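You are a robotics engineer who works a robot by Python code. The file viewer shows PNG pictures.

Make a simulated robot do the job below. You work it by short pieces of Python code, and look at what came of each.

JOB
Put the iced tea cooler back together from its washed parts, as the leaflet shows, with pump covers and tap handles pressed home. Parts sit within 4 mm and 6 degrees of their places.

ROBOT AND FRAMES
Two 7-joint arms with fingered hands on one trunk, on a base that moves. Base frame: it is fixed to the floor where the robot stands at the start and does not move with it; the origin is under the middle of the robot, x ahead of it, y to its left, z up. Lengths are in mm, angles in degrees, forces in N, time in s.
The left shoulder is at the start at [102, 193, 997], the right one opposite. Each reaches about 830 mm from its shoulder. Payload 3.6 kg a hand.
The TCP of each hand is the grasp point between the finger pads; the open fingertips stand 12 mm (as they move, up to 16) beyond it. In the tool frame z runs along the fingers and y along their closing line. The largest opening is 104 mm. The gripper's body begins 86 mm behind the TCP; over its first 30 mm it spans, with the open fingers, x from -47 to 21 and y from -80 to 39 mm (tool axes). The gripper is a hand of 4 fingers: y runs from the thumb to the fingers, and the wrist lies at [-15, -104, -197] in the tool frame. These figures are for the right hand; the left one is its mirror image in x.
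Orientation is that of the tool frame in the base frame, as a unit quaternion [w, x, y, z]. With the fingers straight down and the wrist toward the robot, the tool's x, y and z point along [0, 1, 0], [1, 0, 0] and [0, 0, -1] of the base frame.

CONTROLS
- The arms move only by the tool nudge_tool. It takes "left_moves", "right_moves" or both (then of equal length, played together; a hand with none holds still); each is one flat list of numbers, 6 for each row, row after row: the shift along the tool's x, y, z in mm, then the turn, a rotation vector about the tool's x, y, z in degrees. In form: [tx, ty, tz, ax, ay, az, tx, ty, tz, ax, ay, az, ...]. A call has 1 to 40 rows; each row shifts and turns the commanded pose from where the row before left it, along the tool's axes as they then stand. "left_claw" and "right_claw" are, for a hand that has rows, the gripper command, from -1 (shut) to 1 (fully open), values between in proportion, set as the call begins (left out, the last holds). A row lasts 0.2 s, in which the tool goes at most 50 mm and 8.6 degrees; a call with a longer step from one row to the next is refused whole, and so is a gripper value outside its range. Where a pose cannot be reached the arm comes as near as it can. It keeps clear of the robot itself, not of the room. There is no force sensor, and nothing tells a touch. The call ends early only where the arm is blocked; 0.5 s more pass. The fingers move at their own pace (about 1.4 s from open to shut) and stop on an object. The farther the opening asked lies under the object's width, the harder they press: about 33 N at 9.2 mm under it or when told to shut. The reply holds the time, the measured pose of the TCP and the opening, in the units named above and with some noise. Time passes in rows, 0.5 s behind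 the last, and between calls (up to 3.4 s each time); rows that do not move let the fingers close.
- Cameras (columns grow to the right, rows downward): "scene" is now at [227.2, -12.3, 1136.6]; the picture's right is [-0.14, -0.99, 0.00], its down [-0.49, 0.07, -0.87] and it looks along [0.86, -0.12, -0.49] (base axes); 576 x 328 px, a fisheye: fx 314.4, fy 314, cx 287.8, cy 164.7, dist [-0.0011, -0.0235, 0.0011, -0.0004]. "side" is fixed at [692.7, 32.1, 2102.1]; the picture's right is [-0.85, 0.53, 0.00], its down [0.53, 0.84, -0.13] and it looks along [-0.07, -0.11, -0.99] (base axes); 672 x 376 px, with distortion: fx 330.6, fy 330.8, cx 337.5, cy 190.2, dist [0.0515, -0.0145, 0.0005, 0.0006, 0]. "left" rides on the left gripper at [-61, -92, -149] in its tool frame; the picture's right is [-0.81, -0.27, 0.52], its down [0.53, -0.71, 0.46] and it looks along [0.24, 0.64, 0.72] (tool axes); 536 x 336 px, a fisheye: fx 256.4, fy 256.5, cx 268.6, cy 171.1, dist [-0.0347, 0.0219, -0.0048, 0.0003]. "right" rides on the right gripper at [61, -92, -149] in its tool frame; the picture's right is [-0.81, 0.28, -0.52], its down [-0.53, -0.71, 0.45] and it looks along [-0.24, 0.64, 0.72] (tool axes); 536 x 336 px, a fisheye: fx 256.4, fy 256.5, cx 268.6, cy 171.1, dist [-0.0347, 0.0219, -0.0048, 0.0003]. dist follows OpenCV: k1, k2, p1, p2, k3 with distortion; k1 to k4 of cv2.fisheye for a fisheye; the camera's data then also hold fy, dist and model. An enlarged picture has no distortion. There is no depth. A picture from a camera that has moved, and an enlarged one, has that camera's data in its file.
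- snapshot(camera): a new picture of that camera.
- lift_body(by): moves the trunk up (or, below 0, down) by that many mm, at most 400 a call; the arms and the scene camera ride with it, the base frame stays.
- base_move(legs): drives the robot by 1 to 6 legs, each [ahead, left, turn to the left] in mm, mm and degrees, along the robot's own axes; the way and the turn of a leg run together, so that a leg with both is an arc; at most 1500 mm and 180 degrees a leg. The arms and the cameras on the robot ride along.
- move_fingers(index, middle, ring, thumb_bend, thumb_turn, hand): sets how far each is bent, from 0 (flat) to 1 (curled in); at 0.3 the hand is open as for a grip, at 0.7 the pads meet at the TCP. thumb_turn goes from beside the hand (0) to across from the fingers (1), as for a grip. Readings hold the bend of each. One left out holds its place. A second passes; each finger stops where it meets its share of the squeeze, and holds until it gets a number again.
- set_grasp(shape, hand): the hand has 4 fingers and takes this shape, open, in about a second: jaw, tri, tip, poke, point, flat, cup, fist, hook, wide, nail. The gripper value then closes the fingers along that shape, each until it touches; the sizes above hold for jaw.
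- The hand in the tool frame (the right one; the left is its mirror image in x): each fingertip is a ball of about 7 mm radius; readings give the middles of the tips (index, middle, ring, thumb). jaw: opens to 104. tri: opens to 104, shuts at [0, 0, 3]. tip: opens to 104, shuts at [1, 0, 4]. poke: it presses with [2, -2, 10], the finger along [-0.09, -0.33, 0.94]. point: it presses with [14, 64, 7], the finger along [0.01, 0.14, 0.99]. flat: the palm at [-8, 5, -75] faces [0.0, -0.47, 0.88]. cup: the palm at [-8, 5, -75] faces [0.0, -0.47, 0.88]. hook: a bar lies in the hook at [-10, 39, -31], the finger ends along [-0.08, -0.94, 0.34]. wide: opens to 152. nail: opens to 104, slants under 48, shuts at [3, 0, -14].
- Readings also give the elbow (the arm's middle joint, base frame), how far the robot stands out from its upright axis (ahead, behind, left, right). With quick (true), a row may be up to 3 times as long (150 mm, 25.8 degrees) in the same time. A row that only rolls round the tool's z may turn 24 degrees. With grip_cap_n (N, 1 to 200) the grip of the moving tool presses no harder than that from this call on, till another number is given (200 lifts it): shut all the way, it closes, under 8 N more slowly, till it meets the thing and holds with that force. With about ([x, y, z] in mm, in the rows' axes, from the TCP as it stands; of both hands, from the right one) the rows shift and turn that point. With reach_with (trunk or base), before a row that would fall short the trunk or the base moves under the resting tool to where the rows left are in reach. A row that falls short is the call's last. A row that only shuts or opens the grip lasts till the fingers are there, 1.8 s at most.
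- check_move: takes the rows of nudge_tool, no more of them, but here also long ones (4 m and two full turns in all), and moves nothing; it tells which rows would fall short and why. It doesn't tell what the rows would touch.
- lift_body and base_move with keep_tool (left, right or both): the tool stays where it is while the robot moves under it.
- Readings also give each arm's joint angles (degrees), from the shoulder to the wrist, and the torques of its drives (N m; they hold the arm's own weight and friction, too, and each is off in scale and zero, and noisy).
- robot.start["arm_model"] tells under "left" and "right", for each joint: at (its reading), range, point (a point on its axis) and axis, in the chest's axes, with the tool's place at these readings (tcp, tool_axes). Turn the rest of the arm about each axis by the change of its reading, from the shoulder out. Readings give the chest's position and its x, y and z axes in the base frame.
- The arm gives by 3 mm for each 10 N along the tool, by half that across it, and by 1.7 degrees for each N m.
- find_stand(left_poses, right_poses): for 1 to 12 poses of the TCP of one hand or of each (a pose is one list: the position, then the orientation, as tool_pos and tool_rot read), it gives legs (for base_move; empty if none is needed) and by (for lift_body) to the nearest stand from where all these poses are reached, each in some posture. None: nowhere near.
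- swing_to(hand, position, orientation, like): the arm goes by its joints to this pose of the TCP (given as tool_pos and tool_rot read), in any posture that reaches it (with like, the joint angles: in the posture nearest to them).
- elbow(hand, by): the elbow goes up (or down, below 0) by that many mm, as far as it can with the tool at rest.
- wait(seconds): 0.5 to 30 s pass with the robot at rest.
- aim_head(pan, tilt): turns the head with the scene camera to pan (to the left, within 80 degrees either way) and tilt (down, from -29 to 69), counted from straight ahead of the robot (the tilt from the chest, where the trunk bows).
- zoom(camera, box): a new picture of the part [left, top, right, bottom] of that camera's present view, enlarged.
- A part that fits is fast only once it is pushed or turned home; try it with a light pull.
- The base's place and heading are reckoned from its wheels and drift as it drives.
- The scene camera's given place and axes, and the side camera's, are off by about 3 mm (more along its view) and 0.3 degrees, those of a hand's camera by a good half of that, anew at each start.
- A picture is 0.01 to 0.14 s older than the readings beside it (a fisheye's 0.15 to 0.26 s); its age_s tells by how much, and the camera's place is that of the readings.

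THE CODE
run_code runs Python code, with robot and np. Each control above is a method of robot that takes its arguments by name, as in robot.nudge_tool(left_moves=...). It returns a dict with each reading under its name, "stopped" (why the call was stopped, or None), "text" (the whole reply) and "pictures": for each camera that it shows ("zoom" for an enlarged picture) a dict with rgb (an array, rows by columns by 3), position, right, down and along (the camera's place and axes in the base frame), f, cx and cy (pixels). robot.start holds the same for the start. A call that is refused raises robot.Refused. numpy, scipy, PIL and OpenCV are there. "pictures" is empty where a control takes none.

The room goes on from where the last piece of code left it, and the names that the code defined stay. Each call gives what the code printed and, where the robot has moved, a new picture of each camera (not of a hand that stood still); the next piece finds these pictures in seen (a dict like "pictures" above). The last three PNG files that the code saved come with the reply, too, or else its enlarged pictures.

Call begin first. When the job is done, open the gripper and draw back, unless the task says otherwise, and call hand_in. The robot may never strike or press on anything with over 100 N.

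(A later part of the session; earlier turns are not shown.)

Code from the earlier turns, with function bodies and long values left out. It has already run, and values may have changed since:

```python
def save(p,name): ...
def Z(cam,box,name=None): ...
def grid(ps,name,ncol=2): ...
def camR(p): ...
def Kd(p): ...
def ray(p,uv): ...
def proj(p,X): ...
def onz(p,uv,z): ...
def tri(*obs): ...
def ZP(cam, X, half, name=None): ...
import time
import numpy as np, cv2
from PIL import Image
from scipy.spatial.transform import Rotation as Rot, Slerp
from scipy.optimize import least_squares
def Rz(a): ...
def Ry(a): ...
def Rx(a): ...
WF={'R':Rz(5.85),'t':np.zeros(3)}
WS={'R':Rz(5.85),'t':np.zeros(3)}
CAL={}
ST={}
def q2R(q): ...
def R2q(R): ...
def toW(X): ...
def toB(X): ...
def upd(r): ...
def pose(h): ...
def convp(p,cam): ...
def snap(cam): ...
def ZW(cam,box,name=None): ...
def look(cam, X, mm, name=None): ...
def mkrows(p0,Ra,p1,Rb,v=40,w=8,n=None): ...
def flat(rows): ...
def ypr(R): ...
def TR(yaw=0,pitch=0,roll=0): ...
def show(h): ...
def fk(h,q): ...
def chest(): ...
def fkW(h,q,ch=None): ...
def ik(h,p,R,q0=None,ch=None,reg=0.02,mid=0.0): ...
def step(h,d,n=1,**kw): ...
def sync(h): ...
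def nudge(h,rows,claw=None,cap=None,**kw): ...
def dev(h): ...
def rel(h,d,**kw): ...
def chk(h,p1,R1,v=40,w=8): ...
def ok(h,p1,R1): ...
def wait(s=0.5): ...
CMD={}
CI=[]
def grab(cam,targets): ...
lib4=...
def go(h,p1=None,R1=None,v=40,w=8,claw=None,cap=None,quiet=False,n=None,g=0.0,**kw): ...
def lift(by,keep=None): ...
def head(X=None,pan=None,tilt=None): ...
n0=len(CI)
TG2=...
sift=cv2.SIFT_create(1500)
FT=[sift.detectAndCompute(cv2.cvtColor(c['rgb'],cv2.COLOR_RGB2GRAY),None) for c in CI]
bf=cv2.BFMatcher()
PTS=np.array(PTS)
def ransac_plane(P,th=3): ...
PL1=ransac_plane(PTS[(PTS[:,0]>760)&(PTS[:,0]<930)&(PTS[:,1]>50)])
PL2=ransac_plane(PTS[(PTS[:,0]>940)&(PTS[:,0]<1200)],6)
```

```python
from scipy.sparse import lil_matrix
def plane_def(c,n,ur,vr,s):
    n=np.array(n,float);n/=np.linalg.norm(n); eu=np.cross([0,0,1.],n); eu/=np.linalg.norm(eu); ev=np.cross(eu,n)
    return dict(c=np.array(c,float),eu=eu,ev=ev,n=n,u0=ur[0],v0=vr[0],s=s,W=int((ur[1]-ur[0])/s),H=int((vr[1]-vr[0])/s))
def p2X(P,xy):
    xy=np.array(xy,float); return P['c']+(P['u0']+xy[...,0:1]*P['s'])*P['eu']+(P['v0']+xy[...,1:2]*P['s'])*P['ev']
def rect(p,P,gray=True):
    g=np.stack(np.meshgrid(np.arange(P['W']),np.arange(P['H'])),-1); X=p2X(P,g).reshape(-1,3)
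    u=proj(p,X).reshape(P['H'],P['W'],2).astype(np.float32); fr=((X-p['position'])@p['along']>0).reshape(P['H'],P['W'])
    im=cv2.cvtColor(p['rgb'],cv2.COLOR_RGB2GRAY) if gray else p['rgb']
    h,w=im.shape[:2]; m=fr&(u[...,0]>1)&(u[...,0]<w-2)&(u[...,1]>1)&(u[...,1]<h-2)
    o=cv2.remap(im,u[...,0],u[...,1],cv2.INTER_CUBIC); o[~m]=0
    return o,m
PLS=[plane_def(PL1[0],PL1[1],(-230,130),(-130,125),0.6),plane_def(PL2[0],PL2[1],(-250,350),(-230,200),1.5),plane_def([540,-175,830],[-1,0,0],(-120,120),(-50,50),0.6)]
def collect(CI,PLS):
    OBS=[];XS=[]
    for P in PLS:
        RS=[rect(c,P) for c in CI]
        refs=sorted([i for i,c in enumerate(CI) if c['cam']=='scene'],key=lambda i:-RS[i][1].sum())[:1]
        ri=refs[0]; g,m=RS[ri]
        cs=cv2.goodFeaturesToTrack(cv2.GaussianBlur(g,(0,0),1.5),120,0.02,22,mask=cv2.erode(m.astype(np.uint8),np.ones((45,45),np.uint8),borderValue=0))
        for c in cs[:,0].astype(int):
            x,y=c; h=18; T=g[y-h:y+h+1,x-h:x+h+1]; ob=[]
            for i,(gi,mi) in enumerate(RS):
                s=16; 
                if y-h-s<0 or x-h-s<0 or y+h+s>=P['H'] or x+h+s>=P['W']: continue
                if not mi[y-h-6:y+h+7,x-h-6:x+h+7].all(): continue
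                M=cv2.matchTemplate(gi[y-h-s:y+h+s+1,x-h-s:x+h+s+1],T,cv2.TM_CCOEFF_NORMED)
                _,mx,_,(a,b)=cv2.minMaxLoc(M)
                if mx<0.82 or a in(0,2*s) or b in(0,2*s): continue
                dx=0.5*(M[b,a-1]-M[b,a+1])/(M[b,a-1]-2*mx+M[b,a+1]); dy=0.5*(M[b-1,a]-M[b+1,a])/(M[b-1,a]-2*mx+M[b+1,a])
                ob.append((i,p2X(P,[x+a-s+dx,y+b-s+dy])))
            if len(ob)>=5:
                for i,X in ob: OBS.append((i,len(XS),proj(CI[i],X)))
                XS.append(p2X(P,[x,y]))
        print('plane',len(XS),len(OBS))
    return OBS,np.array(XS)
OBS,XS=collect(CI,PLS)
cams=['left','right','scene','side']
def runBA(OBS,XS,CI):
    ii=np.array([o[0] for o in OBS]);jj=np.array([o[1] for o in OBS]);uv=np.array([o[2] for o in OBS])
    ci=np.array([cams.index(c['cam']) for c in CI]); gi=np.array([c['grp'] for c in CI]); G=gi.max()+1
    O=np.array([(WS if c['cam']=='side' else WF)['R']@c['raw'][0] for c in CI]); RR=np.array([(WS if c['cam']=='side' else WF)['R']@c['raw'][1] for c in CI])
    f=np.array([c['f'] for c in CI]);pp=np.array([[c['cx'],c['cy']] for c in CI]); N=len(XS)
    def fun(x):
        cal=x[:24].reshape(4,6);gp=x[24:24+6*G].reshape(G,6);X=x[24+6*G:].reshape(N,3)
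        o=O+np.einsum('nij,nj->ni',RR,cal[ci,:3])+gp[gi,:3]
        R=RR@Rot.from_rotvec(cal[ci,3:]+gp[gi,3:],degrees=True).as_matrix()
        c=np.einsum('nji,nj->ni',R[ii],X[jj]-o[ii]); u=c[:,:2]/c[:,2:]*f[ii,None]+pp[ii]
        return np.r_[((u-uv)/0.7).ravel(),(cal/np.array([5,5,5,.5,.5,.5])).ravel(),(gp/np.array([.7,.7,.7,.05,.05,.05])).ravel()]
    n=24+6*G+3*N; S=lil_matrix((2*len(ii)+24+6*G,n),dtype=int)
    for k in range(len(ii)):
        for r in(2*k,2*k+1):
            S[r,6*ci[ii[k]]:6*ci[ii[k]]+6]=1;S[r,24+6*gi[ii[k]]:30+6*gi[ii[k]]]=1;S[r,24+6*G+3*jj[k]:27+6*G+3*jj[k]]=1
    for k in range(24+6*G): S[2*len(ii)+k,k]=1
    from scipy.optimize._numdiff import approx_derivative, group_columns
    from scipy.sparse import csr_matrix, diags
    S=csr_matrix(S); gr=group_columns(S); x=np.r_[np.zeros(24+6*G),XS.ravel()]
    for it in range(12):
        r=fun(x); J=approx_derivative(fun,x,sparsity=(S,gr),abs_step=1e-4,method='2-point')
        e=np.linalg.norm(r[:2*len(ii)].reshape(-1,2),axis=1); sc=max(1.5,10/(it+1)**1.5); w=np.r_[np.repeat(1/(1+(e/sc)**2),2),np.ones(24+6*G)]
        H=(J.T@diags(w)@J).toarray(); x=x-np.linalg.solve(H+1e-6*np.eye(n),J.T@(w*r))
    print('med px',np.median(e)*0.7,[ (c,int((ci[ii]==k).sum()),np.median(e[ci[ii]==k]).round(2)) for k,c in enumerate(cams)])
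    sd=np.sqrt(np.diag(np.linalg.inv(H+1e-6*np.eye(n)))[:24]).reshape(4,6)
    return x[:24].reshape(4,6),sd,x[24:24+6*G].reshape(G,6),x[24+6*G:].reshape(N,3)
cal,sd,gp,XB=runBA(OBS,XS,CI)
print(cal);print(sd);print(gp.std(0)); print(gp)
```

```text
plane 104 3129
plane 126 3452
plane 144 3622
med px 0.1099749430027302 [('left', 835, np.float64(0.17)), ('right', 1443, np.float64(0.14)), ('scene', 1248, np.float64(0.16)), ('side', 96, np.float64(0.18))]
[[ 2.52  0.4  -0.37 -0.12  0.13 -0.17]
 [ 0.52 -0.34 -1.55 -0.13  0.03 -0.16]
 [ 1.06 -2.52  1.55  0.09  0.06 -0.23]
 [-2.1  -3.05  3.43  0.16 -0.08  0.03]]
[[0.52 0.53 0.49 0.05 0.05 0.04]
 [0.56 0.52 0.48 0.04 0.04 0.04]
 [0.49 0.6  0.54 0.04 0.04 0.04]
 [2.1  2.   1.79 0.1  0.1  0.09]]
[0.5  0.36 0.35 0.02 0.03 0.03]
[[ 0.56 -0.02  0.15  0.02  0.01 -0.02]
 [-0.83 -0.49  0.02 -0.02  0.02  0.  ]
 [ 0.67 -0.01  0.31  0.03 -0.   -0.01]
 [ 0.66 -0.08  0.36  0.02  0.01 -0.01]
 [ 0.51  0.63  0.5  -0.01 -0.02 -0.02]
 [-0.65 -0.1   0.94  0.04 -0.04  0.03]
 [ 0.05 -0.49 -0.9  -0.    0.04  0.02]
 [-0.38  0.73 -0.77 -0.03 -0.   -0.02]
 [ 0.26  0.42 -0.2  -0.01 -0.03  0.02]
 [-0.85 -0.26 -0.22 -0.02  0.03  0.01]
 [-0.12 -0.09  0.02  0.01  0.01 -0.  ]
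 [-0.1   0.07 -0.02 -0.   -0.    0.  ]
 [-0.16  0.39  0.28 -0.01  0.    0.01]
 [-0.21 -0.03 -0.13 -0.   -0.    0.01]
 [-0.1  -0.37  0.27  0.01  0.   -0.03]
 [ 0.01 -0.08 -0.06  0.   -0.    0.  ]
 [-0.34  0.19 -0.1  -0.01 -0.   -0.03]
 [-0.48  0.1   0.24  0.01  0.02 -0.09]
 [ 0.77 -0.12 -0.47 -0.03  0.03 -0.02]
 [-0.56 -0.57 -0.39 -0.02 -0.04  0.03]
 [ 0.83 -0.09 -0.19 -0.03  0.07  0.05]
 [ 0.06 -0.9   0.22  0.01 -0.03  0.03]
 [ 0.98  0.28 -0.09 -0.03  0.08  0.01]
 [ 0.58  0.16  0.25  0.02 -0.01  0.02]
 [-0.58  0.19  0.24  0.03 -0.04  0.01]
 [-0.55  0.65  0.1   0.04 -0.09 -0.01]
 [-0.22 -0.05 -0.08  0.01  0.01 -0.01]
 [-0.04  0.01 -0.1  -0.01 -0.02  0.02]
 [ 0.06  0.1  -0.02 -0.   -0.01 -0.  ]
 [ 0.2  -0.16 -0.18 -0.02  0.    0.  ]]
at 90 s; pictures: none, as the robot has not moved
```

```python
for k,c in enumerate(cams): CAL[c]=(cal[k,:3].copy(),cal[k,3:].copy())
def reconv(c):
    o,R=c['raw']; q=dict(c); q['position']=o; q['right'],q['down'],q['along']=R.T; q=convp(q,c['cam']); return q
CI=[reconv(c) for c in CI]
for c in CI:
    c['position']=c['position']+gp[c['grp'],:3]; R=camR(c)@Rot.from_rotvec(gp[c['grp'],3:],degrees=True).as_matrix(); c['right'],c['down'],c['along']=R.T
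import pickle; pickle.dump((CAL,CI,XB,OBS),open('cal.pkl','wb'))
lib5=r'''
def circ(c,r,n=72,ax=None,a0=0,a1=360):
    t=np.radians(np.linspace(a0,a1,n)); P=np.c_[np.cos(t),np.sin(t),0*t]*r
    if ax is not None:
        ax=np.array(ax,float);ax/=np.linalg.norm(ax); P=P@Rot.align_vectors([ax],[[0,0,1]])[0].as_matrix().T
    return P+np.array(c,float)
def seg(a,b,n=20): return np.linspace(np.array(a,float),np.array(b,float),n)
def draw(p,curves=(),pts=(),col=(0,255,0),gain=1.0,sc=1):
    im=np.clip(p['rgb'].astype(float)*gain,0,255).astype(np.uint8)
    if sc!=1: im=cv2.resize(im,None,fx=sc,fy=sc,interpolation=cv2.INTER_CUBIC)
    im=np.ascontiguousarray(im)
    for c in curves:
        u=(proj(p,c)+0.5)*sc-0.5
        for k in range(len(u)):
            if abs(u[k]).max()<5000: cv2.circle(im,tuple(np.round(u[k]*16).astype(int)),8,col,-1,cv2.LINE_AA,4)
    for X in pts:
        u=(proj(p,X)+0.5)*sc-0.5
        if abs(u).max()<5000: cv2.drawMarker(im,tuple(np.round(u).astype(int)),(255,255,0),cv2.MARKER_CROSS,9,1)
    return im
from scipy.ndimage import map_coordinates, gaussian_filter
def prep(p):
    if 'sm' not in p: p['sm']=gaussian_filter(p['rgb'].astype(np.float32),(1.0,1.0,0))
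    return p['sm']
def edges(p,P,rng,mingrad=1.2,pol=0):
    im=prep(p); u=proj(p,P); t=np.gradient(u,axis=0); t/=np.linalg.norm(t,axis=1)[:,None]+1e-9; nn=np.c_[t[:,1],-t[:,0]]
    s=np.arange(-rng-1,rng+1.01,0.5); Q=u[:,None]+s[None,:,None]*nn[:,None]
    V=0
    for o in(-1.5,0,1.5):
        Qo=Q+o*t[:,None]
        V=V+np.stack([map_coordinates(im[...,k],[Qo[...,1],Qo[...,0]],order=1,mode='nearest') for k in range(3)],-1)/3
    D=(V[:,2:]-V[:,:-2]); G=np.linalg.norm(D,axis=2)/np.sqrt(3); s2=s[1:-1]
    if pol: G=G*(np.sign(D.sum(2))==pol)
    Gw=G*np.exp(-0.5*(s2/(rng*0.8))**2); k=np.clip(Gw.argmax(1),1,len(s2)-2); i=np.arange(len(u))
    a,b,c=G[i,k-1],G[i,k],G[i,k+1]; off=np.clip(0.5*(a-c)/np.minimum(a-2*b+c,-1e-6),-1,1)*0.5
    h,w=im.shape[:2]; okk=(b>mingrad)&(u[:,0]>3)&(u[:,0]<w-4)&(u[:,1]>3)&(u[:,1]<h-4)&(b>=a*0.98)&(b>=c*0.98)
    return u+(s2[k]+off)[:,None]*nn,nn,okk
def fit(views,fn,x0,rngs=(8,5,3,2),prior=None,mingrad=1.2,verb=True):
    # fn(x,view) -> list of 3D polylines
    x=np.array(x0,float); x0=x.copy()
    for rng in rngs:
        E=[[edges(v,P,rng,mingrad) for P in fn(x,v)] for v in views]
        def res(y):
            r=[]
            for v,Ev in zip(views,E):
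                for P,(e,nn,o) in zip(fn(y,v),Ev): r.append(((proj(v,P)-e)*nn).sum(1)[o])
            r.append((y-x0)/(np.array(prior) if prior is not None else 20.))
            return np.concatenate(r)
        s=least_squares(res,x,loss='cauchy',f_scale=max(0.7,rng/4)); x=s.x
    if verb:
        out=[]
        for v,Ev in zip(views,E):
            rr=[((proj(v,P)-e)*nn).sum(1)[o] for P,(e,nn,o) in zip(fn(x,v),Ev)]; tot=sum(len(o) for e,nn,o in Ev); rr=np.concatenate(rr)
            out.append('%s %d/%d'%(v['cam'],(abs(rr)<1).sum(),tot))
        print('fit',x.round(2),out)
    return x
def sil(v,a,b,r,n=14,r2=None,sides=(1,-1)):
    # silhouette lines of a cylinder (or cone) from a to b
    a=np.array(a,float);b=np.array(b,float);d=(b-a)/np.linalg.norm(b-a); w=v['position']-a; w=w-d*(w@d); L=np.linalg.norm(w); w/=L; s=np.cross(d,w)
    r2=r if r2 is None else r2; out=[]
    for sg in sides:
        e=w*(r/L)+sg*s*np.sqrt(1-(r/L)**2); out.append(seg(a+r*e,b+r2*e,n))
    return out
def near(v,c,r,n=30,span=75,far=False,ax=None):
    d=v['position']-np.array(c,float); a=np.degrees(np.arctan2(d[1],d[0]))+(180 if far else 0); return circ(c,r,n,ax,a-span,a+span)
def ov(views,fn,x,name='a.png',gain=1.3,ncol=None):
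    grid([draw(v,fn(x,v),gain=gain) for v in views],name,ncol or min(3,len(views)))
'''
open('lib5.py','w').write(lib5); exec(lib5)
DL=np.array([661.6,-94,965]);DR=np.array([661.9,-254,965])
head([660,-175,950])
VL=[look(c,DL,65) for c in('scene','right','side')]; VR=[look(c,DR,65) for c in('scene','right','side')]
grid(VL,'a.png',3);grid(VR,'b.png',3)
```

```text
at 92 s; pictures: scene, side
```

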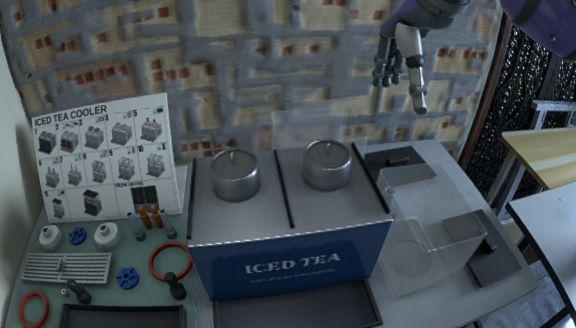

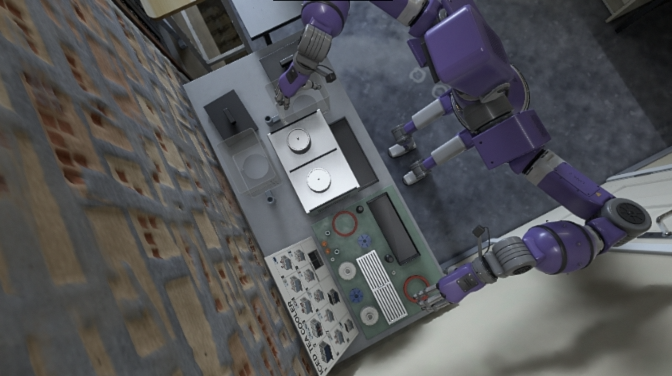

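View /workdir/runs/start0/a.png

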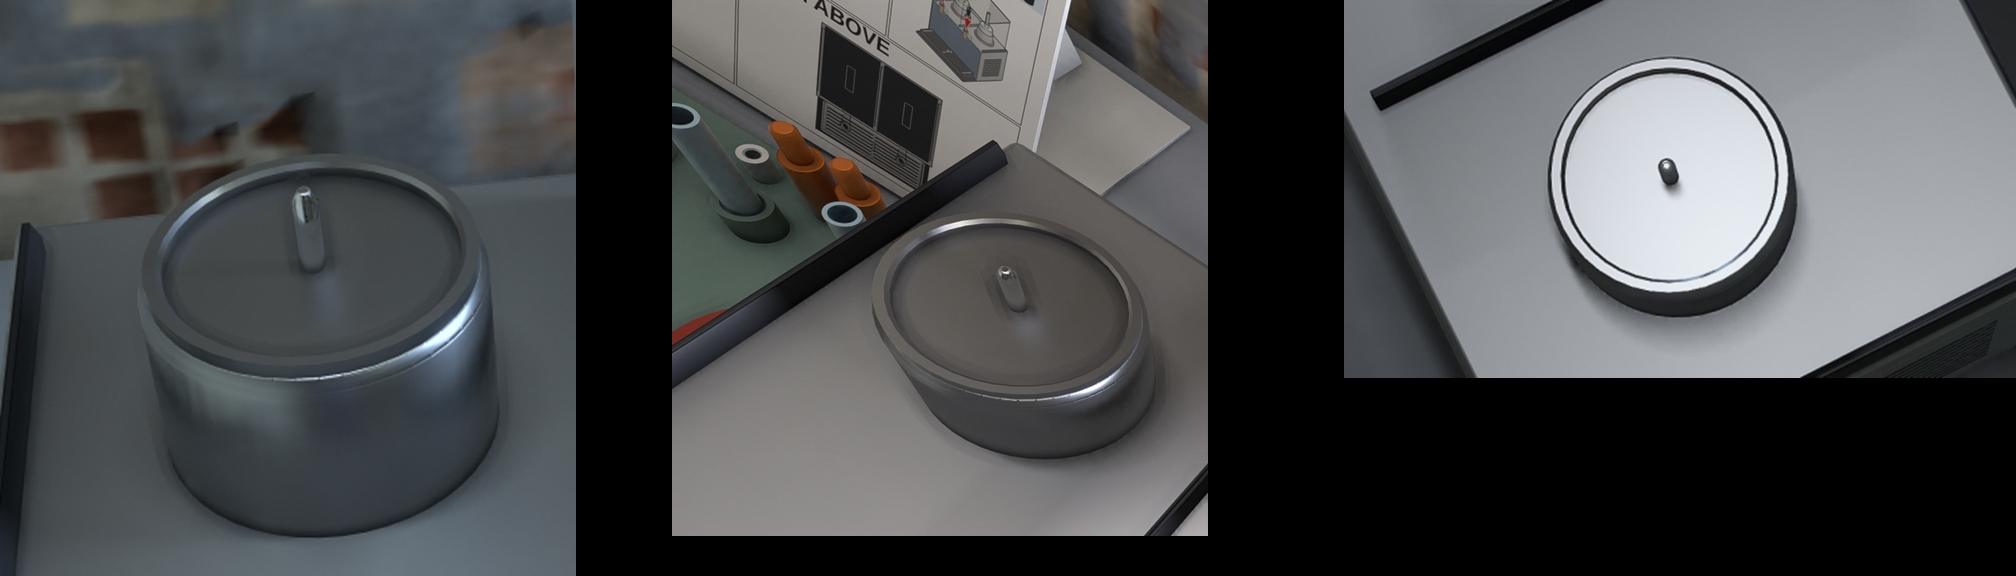

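```python
import os
print(os.getcwd(), [ (f,time.time()-os.path.getmtime(f)) for f in os.listdir('.') if len(f)<10])
grid(VL,'a.png',3);grid(VR,'b.png',3)
```

```text
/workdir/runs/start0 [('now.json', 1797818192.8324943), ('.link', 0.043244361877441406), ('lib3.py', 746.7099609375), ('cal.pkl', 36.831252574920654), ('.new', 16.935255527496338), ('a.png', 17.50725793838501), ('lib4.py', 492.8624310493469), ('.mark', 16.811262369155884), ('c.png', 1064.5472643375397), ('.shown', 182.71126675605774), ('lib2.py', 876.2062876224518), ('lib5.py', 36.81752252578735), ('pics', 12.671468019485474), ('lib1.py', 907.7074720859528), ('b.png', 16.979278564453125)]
at 92 s; pictures: none, as the robot has not moved
```

```python
def grid(ps,name,ncol=3):
    ims=[p['rgb'] if isinstance(p,dict) else p for p in ps]
    rows=[]
    for k in range(0,len(ims),ncol):
        r=ims[k:k+ncol]; h=max(i.shape[0] for i in r)
        rows.append(np.hstack([np.pad(i,((0,h-i.shape[0]),(0,0),(0,0))) for i in r]))
    w=max(r.shape[1] for r in rows); G=np.vstack([np.pad(r,((0,0),(0,w-r.shape[1]),(0,0))) for r in rows])
    if max(G.shape)>1900: s=1900/max(G.shape); G=cv2.resize(G,None,fx=s,fy=s,interpolation=cv2.INTER_AREA)
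    Image.fromarray(G).save(name)
print(tri((VL[0],(304,189)),(VL[1],(333,270)),(VL[2],(323,165))))
print(onz(VL[2],[(220,178),(433,178),(210,178),(443,178)],970))
def drum(x,v):
    cx,cy,z0,z1,R,ri,rp,zp=x
    c=np.array([cx,cy,0.]);Z_=lambda z:c+[0,0,z]
    return [near(v,Z_(z0),R),circ(Z_(z1),ri)]+sil(v,Z_(z0+5),Z_(z1-10),R)+sil(v,Z_(z1),Z_(zp-4),rp,6)
xL=fit(VL,drum,[662.5,-93,914,972,40,35,3,989],rngs=(14,8,5,3,2));ov(VL,drum,xL,'a.png')
xR=fit(VR,drum,xL+[0,-160,0,0,0,0,0,0],rngs=(10,8,5,3,2));ov(VR,drum,xR,'b.png')
```

```text
(array([663.4, -99.5, 992.1]), array([0.6, 1.1, 1. ]))
[[ 695.37 -114.32  970.  ]
 [ 630.81  -82.13  970.  ]
 [ 698.4  -115.83  970.  ]
 [ 627.78  -80.62  970.  ]]
fit [662.41 -95.77 914.59 971.86  38.72  36.62   0.88 989.  ] ['scene 35/142', 'right 49/142', 'side 27/142']
fit [ 663.55 -256.62  920.    969.82   39.94   37.57    0.91  988.96] ['scene 49/142', 'right 27/142', 'side 38/142']
at 92 s; pictures: a.png, b.png
```

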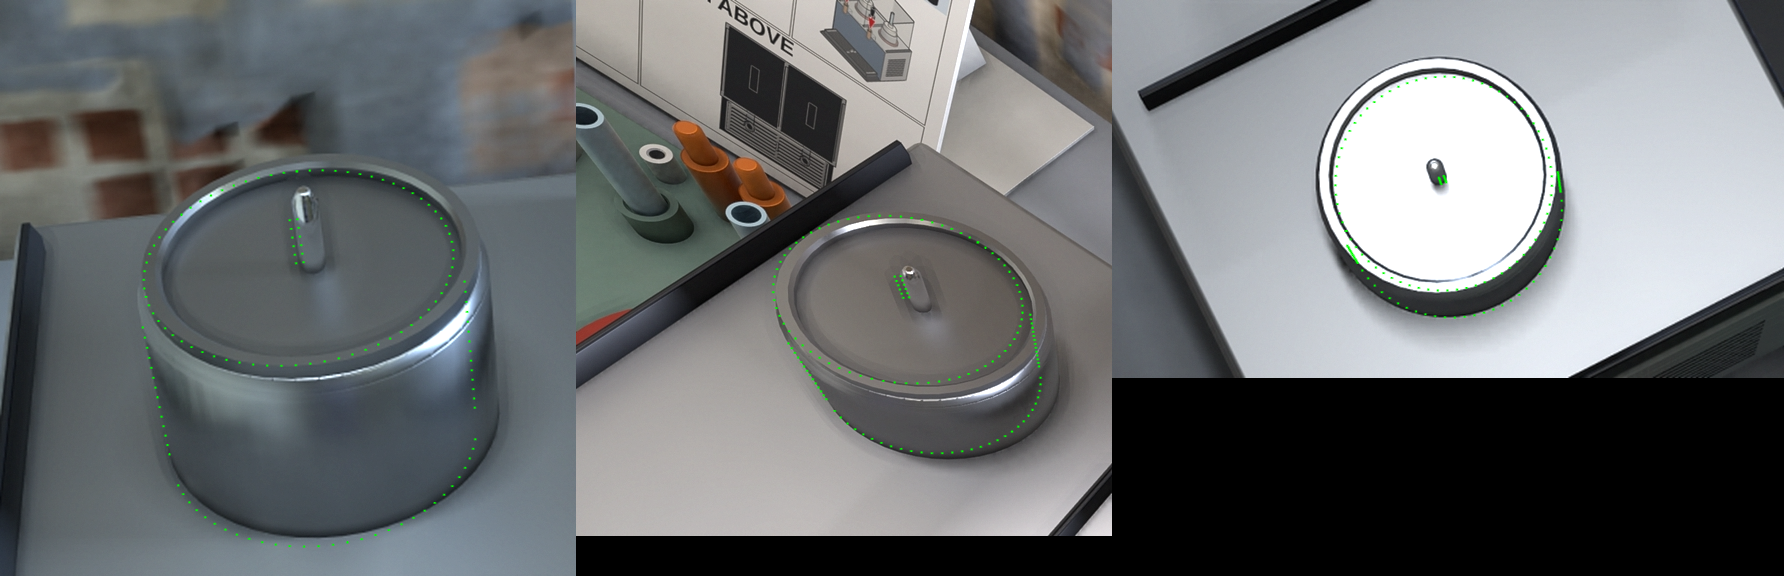

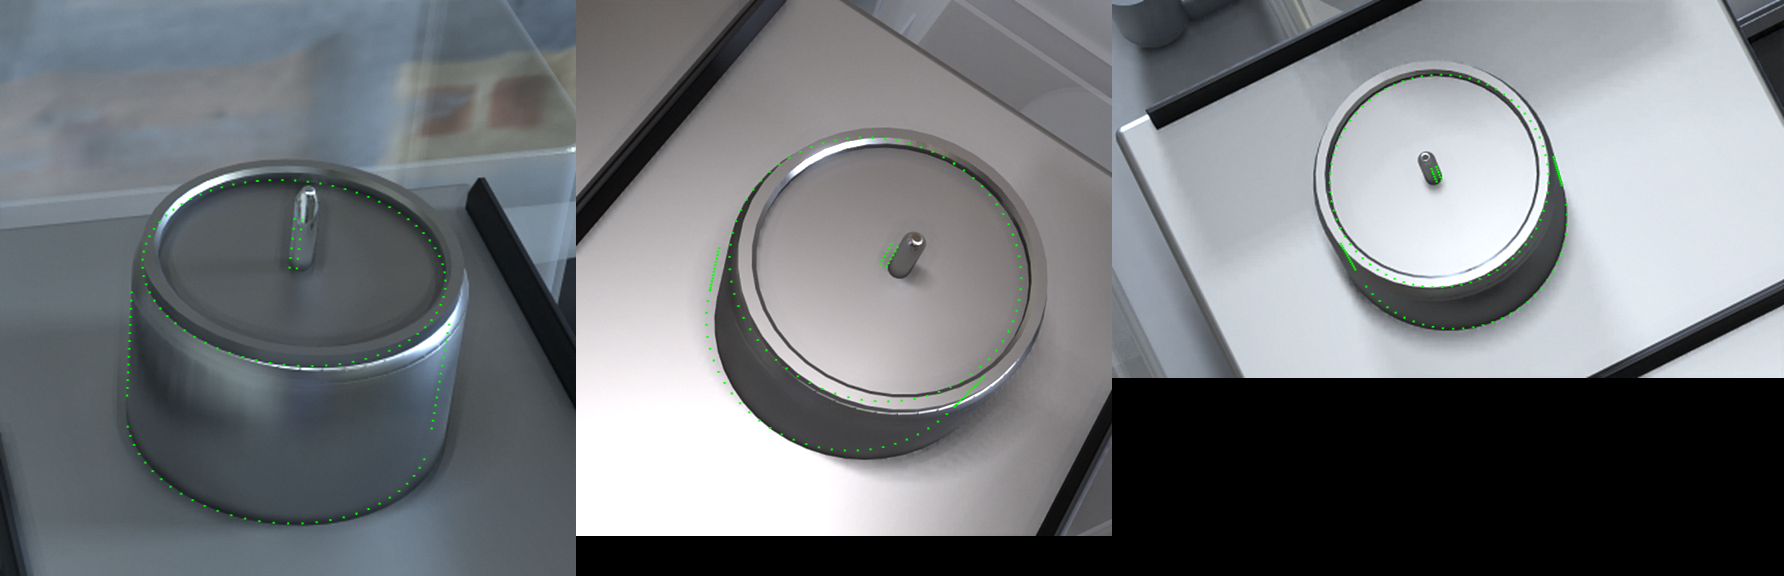

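```python
print(tri((VR[0],(309,189)),(VR[1],(340,240)),(VR[2],(313,156))))
def drum(x,v):
    cx,cy,z0,z1,R,ri,rp,zp=x
    c=np.array([cx,cy,0.]);Z_=lambda z:c+[0,0,z]
    return [near(v,Z_(z0),R),circ(Z_(z1),ri),near(v,Z_(z1),R-1.5,far=True)]+sil(v,Z_(z0+5),Z_(z1-10),R)+sil(v,Z_(z1),Z_(zp-4),rp,6)
xL=fit(VL,drum,[663.4,-99.5,918,974,41.5,36.5,3,992],rngs=(6,5,3,2));ov(VL,drum,xL,'a.png')
xR=fit(VR,drum,xL+[0,-161,0,0,0,0,0,0],rngs=(8,5,3,2));ov(VR,drum,xR,'b.png')
```

```text
(array([ 664.8, -259.6,  992.3]), array([0.6, 1. , 0.6]))
fit [663.63 -99.29 918.61 973.09  41.53  36.34   2.43 992.23] ['scene 66/172', 'right 61/172', 'side 73/172']
fit [ 664.68 -259.74  918.54  972.12   41.07   36.29    2.96  992.22] ['scene 41/172', 'right 63/172', 'side 96/172']
at 92 s; pictures: a.png, b.png
```

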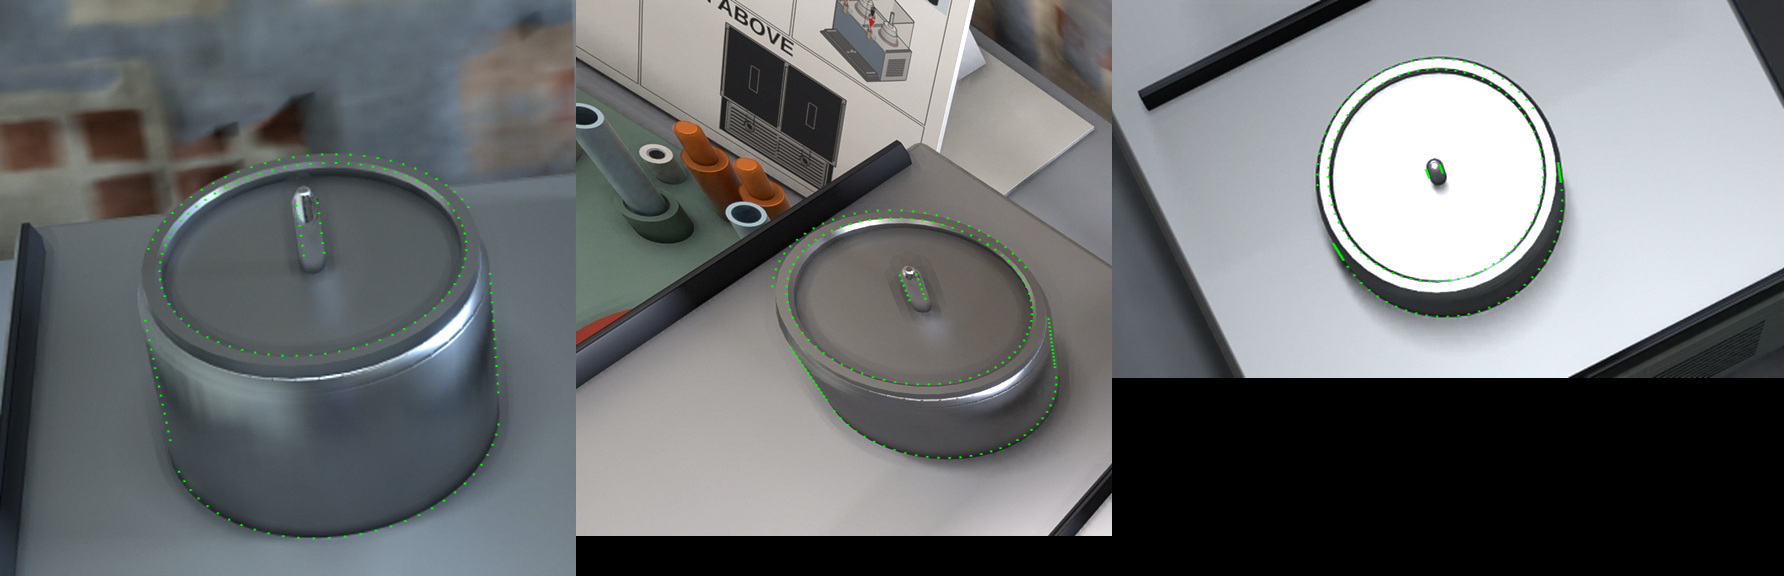

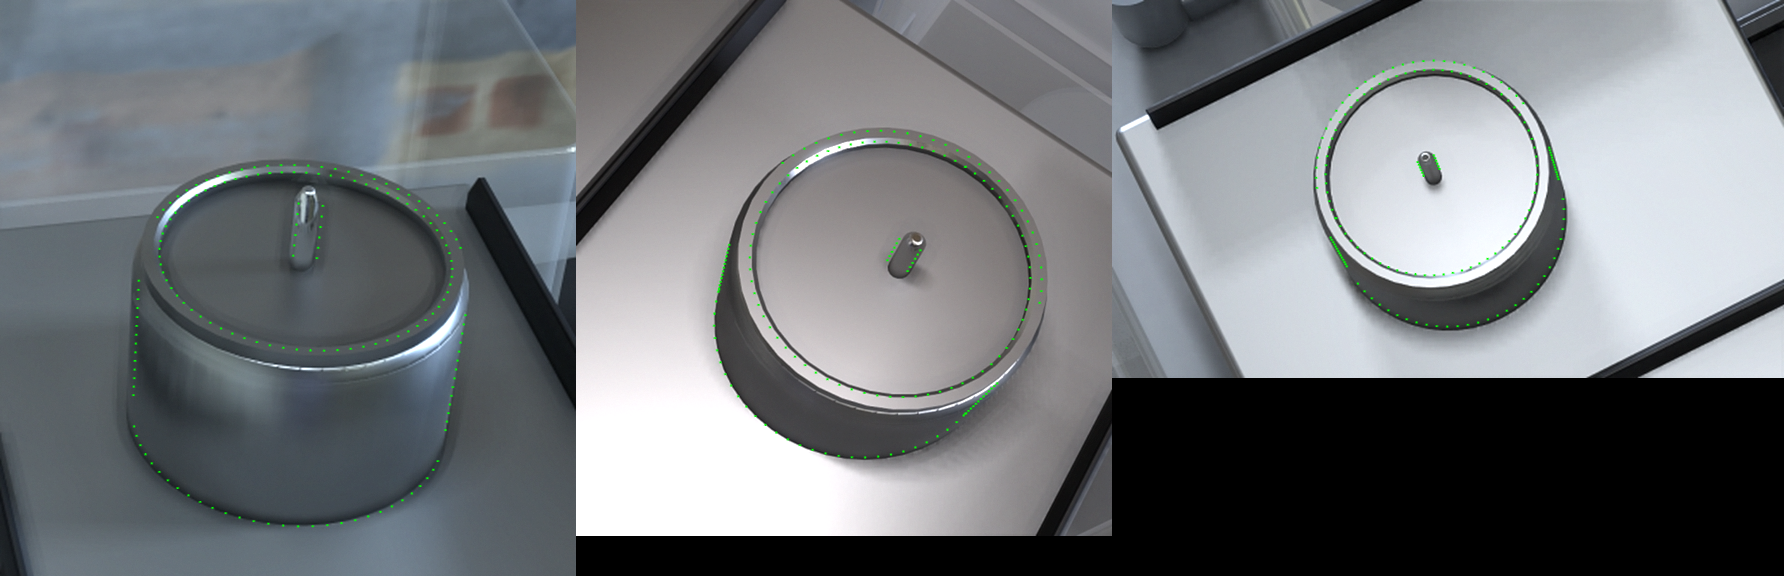

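```python
PINL=np.array([663.5,-99.4]);PINR=np.array([664.7,-259.6])
B2W=lambda X: Rz(5.85)@np.array(X,float)+[2,-5,3]
P0={'cov1':(760.8,368.5,765.8),'cov2':(740.8,176.8,766.9),'imp1':(762.1,279.5,732.3),'imp2':(615.5,117.1,733.7),'slv1':(588.2,285.7,734.9),'slv2':(766.2,109.6,738.8),'h1':(579.6,223,790.9),'h2':(567.7,-2.5,792.2),'tube1':(733.7,89,804.1),'tube2':(725.7,9,804.2),'pis1':(764.4,69.2,789.7),'pis2':(760.7,37.7,789.4),'knob':(659.9,302.2,751.9)}
P0={k:B2W(v) for k,v in P0.items()}
go('left',(560,300,1000),TR(10,0,0),g=0.3)
go('left',(570,290,930),TR(10,0,0),g=0.3)
head([640,200,730])
PV={}
for k,X in P0.items():
    Xc=X.copy();Xc[2]=(X[2]+720)/2
    PV[k]=[look(c,Xc,55) for c in('scene','left','side')]
print(P0)
grid(PV['imp2']+PV['cov2'],'a.png');grid(PV['slv2']+PV['tube2'],'b.png');grid(PV['h2']+PV['pis2'],'c.png')
```

```text
left p [ 558.1  300.7 1002.8] ypr [ 9.98  0.5  -0.31] w 103.7 elb [ 185.  394. 1148.] q [52, 84, -14, 114, 68, -71, 37]
   dev [-1.9  0.7  2.8] [-0.39  0.44 -0.02]
left p [568.8 289.8 930.1] ypr [ 9.98 -0.17  0.32] w 103.7 elb [ 190.  388. 1120.] q [47, 80, -21, 113, 57, -64, 42]
   dev [-1.2 -0.2  0.1] [ 0.34 -0.12 -0.02]
{'cov1': array([721.28, 439.13, 768.8 ]), 'cov2': array([720.92, 246.38, 769.9 ]), 'imp1': array([731.64, 350.72, 735.3 ]), 'imp2': array([602.36, 174.22, 736.7 ]), 'slv1': array([558.02, 339.16, 737.9 ]), 'slv2': array([753.04, 182.12, 741.8 ]), 'h1': array([555.85, 275.91, 793.9 ]), 'h2': array([567.  ,  50.38, 795.2 ]), 'tube1': array([722.81, 158.32, 807.1 ]), 'tube2': array([723.  ,  77.92, 807.2 ]), 'pis1': array([755.37, 141.75, 792.7 ]), 'pis2': array([754.9 , 110.04, 792.4 ]), 'knob': array([627.66, 362.89, 754.9 ])}
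at 96 s; pictures: scene, left, side, a.png, b.png, c.png
```

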